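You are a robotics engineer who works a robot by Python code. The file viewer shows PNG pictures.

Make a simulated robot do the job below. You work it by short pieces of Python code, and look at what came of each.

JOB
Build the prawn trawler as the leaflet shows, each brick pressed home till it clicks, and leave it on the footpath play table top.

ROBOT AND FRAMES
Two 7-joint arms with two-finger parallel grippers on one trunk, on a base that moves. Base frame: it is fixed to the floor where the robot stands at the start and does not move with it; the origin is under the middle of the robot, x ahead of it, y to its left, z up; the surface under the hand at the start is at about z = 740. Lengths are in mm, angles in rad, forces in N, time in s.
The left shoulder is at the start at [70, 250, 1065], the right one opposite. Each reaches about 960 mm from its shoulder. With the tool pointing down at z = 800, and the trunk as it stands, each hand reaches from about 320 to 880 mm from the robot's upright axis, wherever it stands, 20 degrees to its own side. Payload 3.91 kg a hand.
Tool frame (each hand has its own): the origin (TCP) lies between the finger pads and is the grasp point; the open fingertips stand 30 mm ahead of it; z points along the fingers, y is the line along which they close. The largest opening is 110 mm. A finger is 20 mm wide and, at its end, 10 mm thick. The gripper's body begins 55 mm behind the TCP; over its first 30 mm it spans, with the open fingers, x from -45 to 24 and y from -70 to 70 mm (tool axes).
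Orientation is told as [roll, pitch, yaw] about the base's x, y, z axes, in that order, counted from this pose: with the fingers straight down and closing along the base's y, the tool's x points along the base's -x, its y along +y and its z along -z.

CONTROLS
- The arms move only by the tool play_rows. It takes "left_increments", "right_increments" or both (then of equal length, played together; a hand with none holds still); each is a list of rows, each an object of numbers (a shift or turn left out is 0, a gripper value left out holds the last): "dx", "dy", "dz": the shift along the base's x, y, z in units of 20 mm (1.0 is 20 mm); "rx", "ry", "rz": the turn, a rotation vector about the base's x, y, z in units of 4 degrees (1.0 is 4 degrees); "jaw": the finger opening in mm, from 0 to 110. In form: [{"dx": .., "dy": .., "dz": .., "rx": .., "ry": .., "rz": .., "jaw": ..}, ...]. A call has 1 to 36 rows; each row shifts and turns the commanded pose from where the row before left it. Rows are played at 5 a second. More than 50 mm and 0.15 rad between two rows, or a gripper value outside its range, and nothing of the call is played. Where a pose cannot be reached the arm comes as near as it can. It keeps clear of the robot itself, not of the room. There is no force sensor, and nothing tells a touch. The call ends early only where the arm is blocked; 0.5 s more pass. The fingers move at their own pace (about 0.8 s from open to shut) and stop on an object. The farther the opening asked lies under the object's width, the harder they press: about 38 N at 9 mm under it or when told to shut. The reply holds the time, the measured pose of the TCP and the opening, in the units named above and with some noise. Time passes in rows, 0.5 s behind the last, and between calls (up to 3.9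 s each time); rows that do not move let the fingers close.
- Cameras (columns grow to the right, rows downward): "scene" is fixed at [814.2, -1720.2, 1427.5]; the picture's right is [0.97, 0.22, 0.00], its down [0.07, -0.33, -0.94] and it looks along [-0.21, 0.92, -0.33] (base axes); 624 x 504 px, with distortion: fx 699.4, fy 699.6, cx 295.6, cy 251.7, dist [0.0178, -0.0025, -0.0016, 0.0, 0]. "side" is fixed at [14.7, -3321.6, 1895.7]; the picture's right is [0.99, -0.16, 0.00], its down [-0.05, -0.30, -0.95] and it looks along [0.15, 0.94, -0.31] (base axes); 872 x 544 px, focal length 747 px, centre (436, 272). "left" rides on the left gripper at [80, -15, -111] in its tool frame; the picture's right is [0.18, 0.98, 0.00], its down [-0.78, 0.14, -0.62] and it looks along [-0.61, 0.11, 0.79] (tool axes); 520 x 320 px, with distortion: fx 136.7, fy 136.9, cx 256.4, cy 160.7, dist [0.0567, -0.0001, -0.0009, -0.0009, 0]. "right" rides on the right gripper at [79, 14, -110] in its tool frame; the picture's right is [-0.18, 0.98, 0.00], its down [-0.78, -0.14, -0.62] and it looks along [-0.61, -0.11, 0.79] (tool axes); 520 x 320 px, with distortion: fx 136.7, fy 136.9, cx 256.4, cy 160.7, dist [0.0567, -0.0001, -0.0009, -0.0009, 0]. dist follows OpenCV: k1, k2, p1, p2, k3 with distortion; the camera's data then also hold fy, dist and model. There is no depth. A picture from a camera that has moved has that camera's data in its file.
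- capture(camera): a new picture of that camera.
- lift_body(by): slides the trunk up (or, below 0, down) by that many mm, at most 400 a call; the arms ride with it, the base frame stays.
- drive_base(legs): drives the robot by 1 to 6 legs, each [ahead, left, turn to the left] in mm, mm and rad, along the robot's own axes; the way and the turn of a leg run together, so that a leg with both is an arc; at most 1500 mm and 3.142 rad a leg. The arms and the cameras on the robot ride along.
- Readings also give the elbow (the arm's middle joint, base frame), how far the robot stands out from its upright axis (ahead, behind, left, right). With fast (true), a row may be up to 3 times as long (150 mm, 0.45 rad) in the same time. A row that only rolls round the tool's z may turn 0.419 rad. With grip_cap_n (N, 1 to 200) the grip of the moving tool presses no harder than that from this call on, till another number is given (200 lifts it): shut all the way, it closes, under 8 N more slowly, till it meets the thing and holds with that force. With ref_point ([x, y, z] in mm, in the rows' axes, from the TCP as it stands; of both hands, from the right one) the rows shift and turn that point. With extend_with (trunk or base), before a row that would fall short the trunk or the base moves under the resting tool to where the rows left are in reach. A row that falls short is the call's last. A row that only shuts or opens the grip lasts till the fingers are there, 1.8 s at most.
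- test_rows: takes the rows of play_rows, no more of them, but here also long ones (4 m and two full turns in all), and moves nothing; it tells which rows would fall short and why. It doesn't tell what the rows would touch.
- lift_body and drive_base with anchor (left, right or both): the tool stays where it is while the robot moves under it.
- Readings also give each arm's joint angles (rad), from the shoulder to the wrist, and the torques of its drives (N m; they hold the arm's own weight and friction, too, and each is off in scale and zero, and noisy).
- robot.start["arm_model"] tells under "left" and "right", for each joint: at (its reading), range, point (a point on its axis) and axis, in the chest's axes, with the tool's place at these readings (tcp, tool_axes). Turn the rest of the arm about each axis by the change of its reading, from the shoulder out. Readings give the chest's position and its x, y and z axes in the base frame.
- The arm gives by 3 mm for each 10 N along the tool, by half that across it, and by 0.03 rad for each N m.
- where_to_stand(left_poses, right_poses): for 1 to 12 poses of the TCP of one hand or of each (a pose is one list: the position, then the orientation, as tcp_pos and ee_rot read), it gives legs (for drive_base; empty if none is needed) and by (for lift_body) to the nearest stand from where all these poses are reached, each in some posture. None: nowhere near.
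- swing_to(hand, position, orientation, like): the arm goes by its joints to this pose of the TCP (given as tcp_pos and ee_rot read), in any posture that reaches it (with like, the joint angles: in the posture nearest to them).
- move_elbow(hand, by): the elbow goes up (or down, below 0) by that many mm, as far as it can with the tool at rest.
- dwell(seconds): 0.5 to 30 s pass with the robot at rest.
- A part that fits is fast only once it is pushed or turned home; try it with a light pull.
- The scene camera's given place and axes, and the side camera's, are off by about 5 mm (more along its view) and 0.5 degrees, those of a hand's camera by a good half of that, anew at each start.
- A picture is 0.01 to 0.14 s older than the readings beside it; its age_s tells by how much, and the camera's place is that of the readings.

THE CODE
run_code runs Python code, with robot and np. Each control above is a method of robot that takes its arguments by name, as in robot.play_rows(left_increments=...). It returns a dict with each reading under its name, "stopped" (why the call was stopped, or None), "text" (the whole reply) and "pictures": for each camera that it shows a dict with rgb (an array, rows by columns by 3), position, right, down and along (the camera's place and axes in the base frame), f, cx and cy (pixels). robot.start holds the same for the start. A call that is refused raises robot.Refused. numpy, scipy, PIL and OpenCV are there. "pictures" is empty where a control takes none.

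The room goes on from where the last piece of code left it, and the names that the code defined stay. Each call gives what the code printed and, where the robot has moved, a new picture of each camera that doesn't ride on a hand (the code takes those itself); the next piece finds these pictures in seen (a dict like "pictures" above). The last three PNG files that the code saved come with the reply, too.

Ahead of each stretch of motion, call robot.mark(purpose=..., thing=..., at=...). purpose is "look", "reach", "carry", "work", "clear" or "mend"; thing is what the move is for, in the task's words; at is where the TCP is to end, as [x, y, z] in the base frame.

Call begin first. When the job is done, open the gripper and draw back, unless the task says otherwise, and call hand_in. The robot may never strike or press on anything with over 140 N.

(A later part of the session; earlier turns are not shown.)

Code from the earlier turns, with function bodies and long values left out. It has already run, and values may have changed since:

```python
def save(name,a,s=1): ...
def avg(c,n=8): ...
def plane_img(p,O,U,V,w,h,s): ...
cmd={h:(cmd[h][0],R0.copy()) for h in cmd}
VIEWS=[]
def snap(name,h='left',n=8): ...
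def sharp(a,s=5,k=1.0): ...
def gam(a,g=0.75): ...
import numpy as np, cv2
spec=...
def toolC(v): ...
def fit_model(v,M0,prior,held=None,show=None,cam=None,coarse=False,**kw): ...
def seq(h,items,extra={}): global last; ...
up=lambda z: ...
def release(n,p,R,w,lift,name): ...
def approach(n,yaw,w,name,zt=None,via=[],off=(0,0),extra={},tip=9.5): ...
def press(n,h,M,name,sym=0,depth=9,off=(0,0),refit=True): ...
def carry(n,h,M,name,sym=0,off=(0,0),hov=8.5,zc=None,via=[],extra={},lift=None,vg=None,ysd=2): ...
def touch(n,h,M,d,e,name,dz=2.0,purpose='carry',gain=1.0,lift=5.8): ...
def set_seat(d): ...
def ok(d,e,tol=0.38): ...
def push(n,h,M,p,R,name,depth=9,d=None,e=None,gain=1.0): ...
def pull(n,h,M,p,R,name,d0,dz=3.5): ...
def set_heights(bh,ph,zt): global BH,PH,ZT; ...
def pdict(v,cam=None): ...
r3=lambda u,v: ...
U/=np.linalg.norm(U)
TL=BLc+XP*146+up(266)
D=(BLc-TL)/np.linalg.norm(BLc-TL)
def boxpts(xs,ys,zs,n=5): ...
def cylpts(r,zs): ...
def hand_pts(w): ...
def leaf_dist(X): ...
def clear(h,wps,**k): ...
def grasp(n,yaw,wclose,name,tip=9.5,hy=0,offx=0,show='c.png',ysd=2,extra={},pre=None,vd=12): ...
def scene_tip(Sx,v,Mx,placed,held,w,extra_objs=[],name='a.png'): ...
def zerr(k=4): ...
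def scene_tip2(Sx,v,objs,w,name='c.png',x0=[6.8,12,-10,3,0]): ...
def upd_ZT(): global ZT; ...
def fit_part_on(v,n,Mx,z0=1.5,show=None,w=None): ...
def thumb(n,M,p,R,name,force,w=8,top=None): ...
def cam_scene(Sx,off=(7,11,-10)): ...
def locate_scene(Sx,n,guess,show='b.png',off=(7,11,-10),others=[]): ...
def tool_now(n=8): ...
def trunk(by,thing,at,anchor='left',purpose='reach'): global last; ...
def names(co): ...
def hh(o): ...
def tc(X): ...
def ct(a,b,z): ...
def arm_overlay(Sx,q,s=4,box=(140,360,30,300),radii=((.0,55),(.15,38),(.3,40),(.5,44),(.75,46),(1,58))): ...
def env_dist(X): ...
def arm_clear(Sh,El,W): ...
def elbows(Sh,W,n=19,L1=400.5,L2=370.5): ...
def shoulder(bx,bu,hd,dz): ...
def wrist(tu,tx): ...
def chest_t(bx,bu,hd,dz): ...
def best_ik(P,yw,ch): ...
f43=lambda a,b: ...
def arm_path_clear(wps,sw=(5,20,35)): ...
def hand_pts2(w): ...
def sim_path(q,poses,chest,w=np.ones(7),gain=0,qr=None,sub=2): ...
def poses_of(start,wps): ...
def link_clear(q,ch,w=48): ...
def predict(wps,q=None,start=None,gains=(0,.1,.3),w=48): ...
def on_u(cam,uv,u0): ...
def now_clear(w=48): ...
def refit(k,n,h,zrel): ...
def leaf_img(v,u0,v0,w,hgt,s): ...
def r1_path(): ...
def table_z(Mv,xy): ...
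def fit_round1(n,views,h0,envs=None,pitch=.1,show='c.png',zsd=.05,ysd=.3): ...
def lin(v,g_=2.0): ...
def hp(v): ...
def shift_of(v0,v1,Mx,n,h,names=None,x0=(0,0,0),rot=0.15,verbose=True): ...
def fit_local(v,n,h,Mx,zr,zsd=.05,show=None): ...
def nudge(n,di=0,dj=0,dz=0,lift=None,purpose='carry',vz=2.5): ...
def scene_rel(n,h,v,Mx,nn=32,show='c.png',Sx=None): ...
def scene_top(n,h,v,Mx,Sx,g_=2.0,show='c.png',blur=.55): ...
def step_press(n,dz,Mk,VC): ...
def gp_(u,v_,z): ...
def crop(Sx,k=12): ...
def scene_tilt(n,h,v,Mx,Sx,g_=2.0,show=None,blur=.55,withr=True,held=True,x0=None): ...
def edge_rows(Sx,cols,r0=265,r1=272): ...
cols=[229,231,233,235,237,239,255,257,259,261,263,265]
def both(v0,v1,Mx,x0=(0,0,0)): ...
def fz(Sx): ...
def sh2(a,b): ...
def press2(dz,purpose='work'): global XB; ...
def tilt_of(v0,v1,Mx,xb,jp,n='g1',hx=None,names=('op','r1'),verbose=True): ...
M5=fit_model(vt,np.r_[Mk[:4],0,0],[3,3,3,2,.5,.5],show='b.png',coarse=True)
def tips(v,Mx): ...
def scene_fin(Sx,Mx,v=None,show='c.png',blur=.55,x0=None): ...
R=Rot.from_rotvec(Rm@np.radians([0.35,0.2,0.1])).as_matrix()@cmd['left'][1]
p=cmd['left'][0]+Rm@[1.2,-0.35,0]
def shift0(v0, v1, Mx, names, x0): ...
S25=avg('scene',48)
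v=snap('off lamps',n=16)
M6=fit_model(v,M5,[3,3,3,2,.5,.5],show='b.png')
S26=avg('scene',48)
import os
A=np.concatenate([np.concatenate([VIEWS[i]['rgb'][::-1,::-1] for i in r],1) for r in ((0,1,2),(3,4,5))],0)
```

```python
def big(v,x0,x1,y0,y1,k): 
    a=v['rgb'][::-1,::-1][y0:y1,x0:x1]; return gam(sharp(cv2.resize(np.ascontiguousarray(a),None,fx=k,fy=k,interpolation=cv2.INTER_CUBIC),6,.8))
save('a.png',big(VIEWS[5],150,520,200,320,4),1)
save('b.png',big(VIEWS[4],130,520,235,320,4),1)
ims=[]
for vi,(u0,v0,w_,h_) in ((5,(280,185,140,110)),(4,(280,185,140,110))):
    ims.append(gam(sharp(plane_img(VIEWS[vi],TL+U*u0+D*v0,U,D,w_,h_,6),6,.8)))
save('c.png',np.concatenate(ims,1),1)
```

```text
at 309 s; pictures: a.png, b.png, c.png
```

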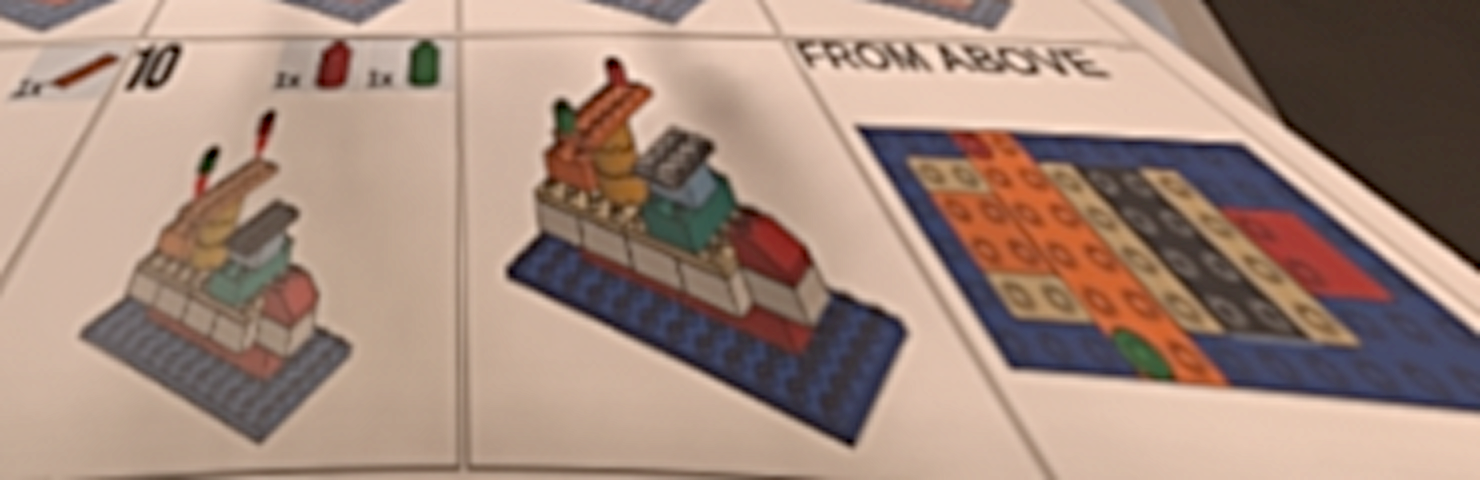

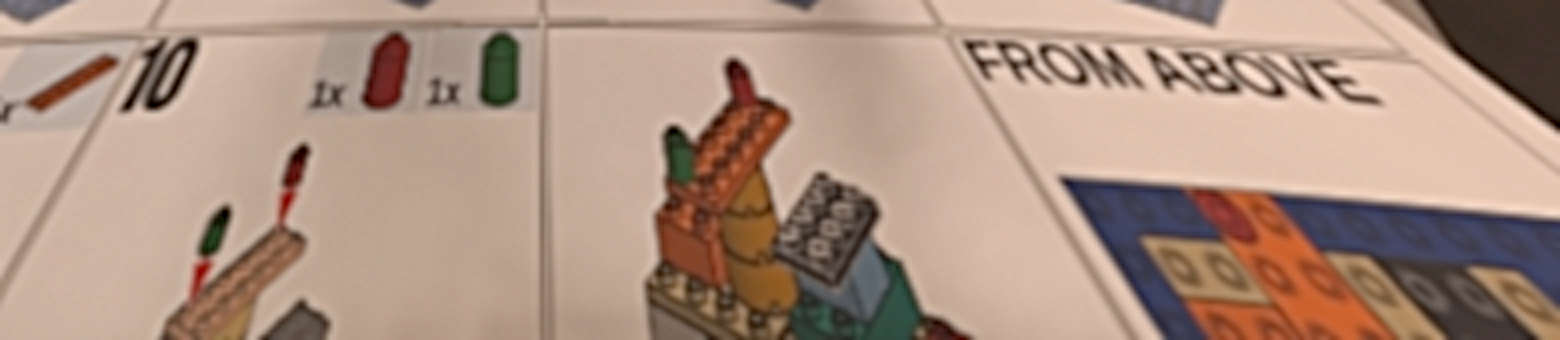

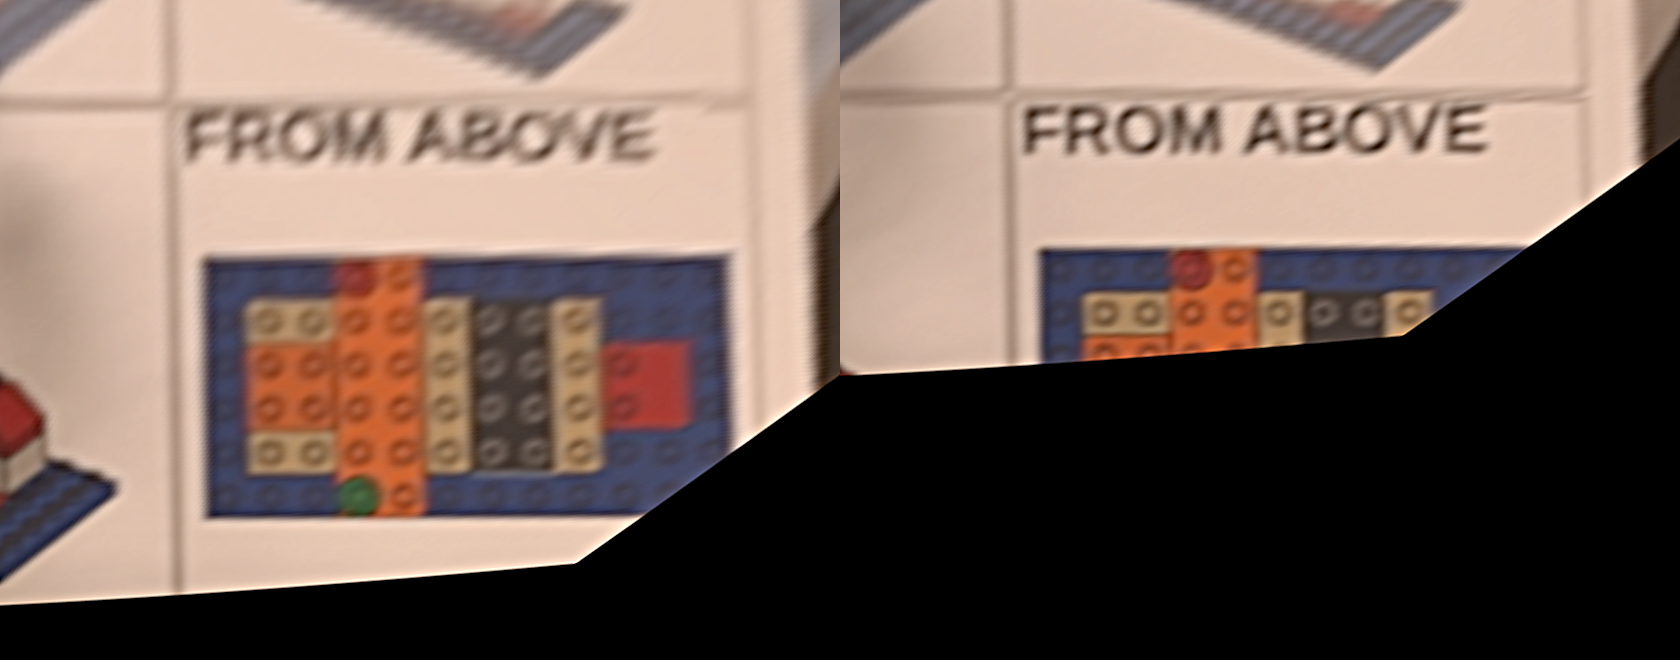

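```python
tgt=ct(-225,45,1000)
wps=[(cmd['left'][0]+up(18),R,100,25),(tgt,R,None,35)]
predict(wps,w=100)
robot.mark(purpose='clear',thing='prawn trawler',at=tgt.round().tolist())
seq('left',[('path',wps)])
now_clear(100)
v=snap('final',n=16); save('a.png',v['rgb'][60:200,170:350][::-1,::-1],6)
S27=avg('scene',48); print(edge_rows(S27,cols).round(2)); xf=scene_fin(S27,M6,None,show=None)
save('b.png',gam(S27['rgb'][240:340,205:290]),10)
Sd=avg('side',32); save('c.png',gam(Sd['rgb'][265:330,380:445]),14)
```

```text
gain 0 min hand/fore/elbow/upper [251. 145.  62.  67.] rows [4 4 1 1] of 5 end [251. 145.  76.  81.] elbow [  86. -111. 1069.] q [ 0.67  0.55 -1.32  2.44  0.85 -1.94  1.15] margin 0.07
gain 0.1 min hand/fore/elbow/upper [251. 143.  55.  60.] rows [4 3 1 1] of 5 end [251. 144.  73.  78.] elbow [ 112.  -81. 1113.] q [ 0.85  0.58 -1.49  2.44  0.93 -1.81  1.26] margin 0.07
gain 0.3 min hand/fore/elbow/upper [251. 154.  57.  62.] rows [4 2 0 0] of 5 end [251. 156.  91.  96.] elbow [ 128.  -51. 1158.] q [ 1.02  0.58 -1.65  2.44  0.99 -1.69  1.35] margin 0.07
left t 310.1 pos [ 389.  -167.9  998.2] err [-3.6  2.1 -1.8] rot err deg [-0.17  0.3  -0.32] w 100.3 stopped None
clear [252. 143.  73.  78.] elbow [ 114.  -80. 1112.] [0.857, 0.579, -1.501, 2.449, 0.925, -1.801, 1.267]
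view 139 final mount [  80.3  -14.3 -111.5]
[269.08 269.28 269.38 268.96 268.91 269.43 269.08 268.85 269.09 269.2  268.95 268.88]
scene: offset [ 9.63 10.79] (tilt, g1 up, r1 up, fingers j, left tip, right tip) [ 0.08 -0.55 -0.63  0.    0.    0.  ] sd [0.08 0.05 0.1  0.32 0.29 3.   3.   3.  ] 6.7
at 310 s; pictures: scene, side, a.png, b.png, c.png
```

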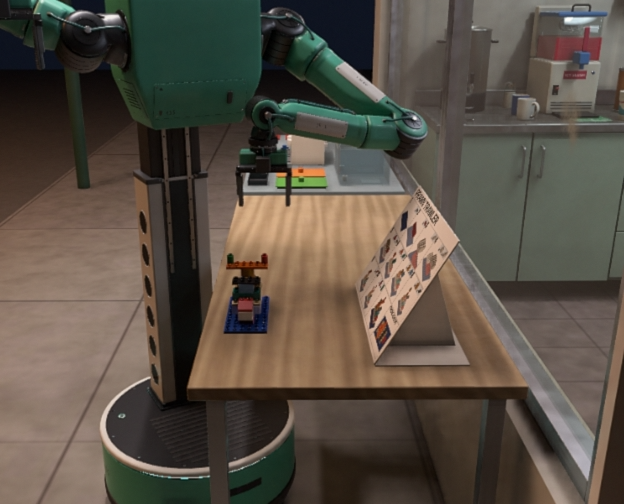

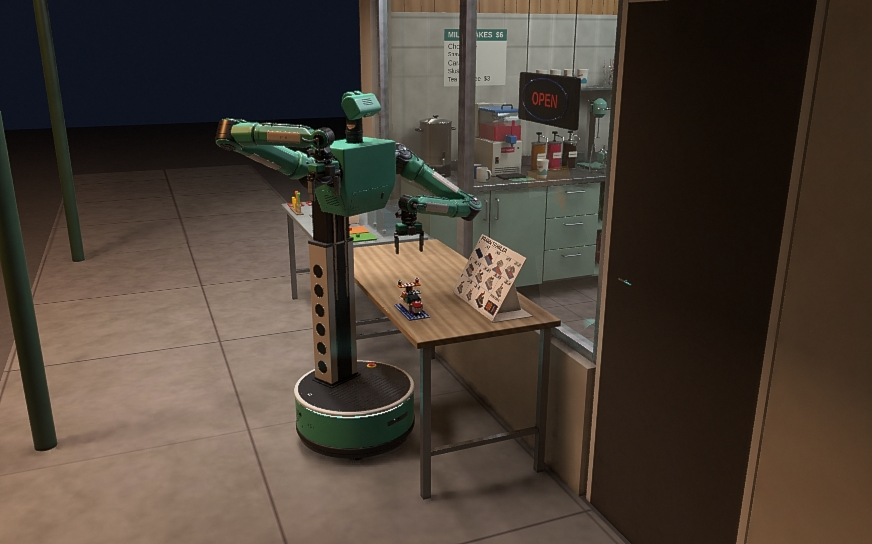

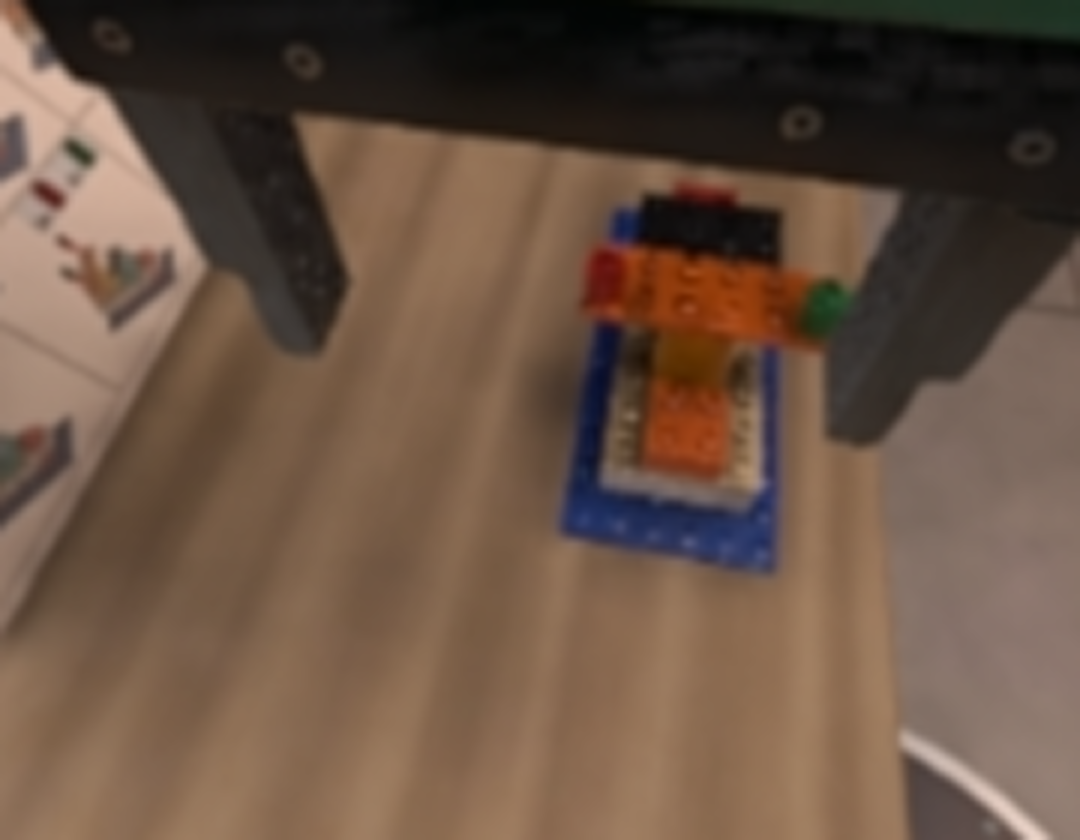

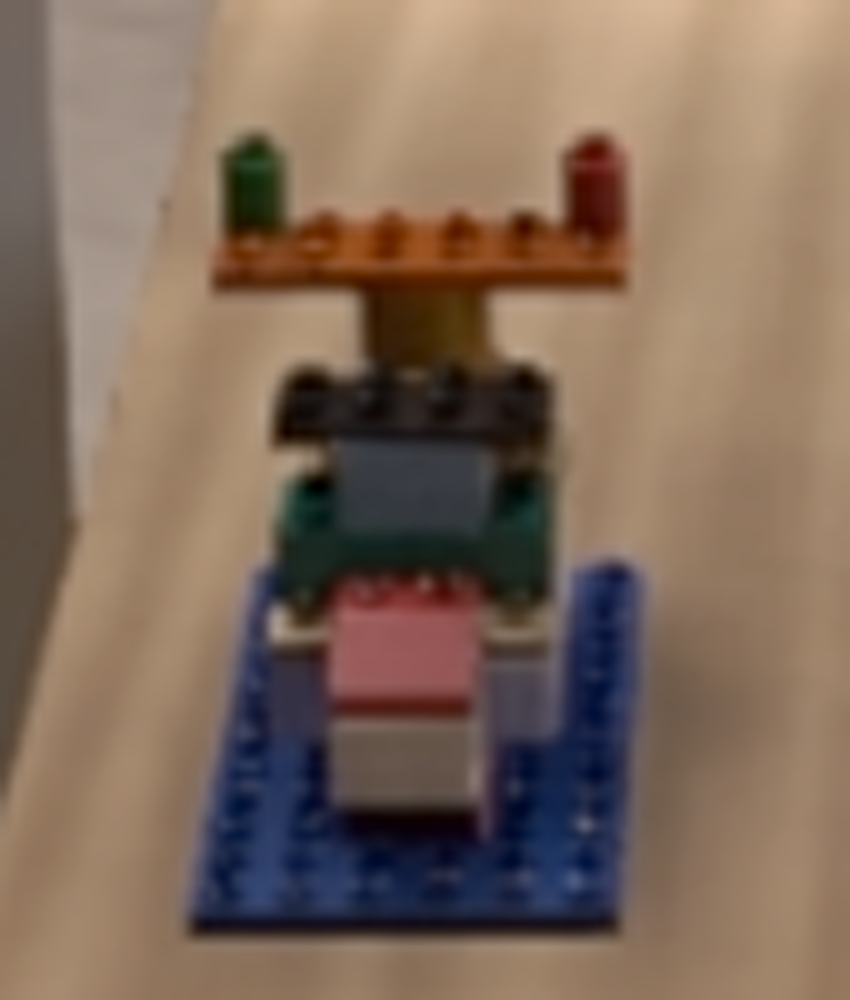

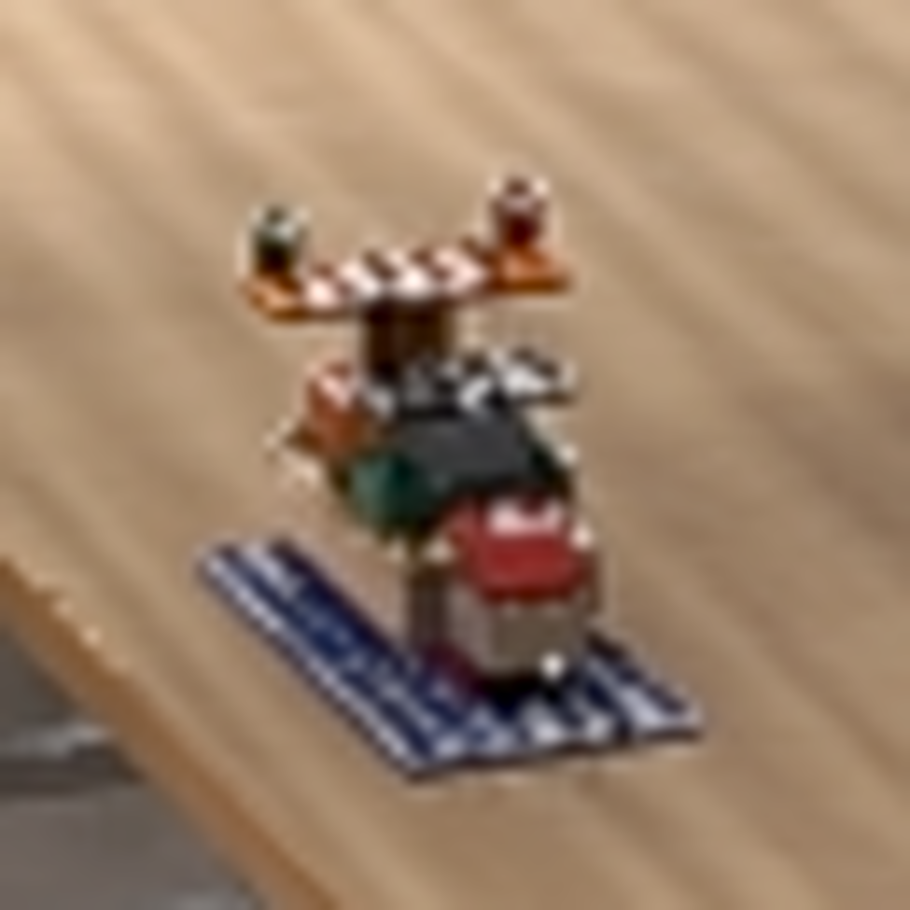

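Request:
hand_in()

```text
Handed in.
```

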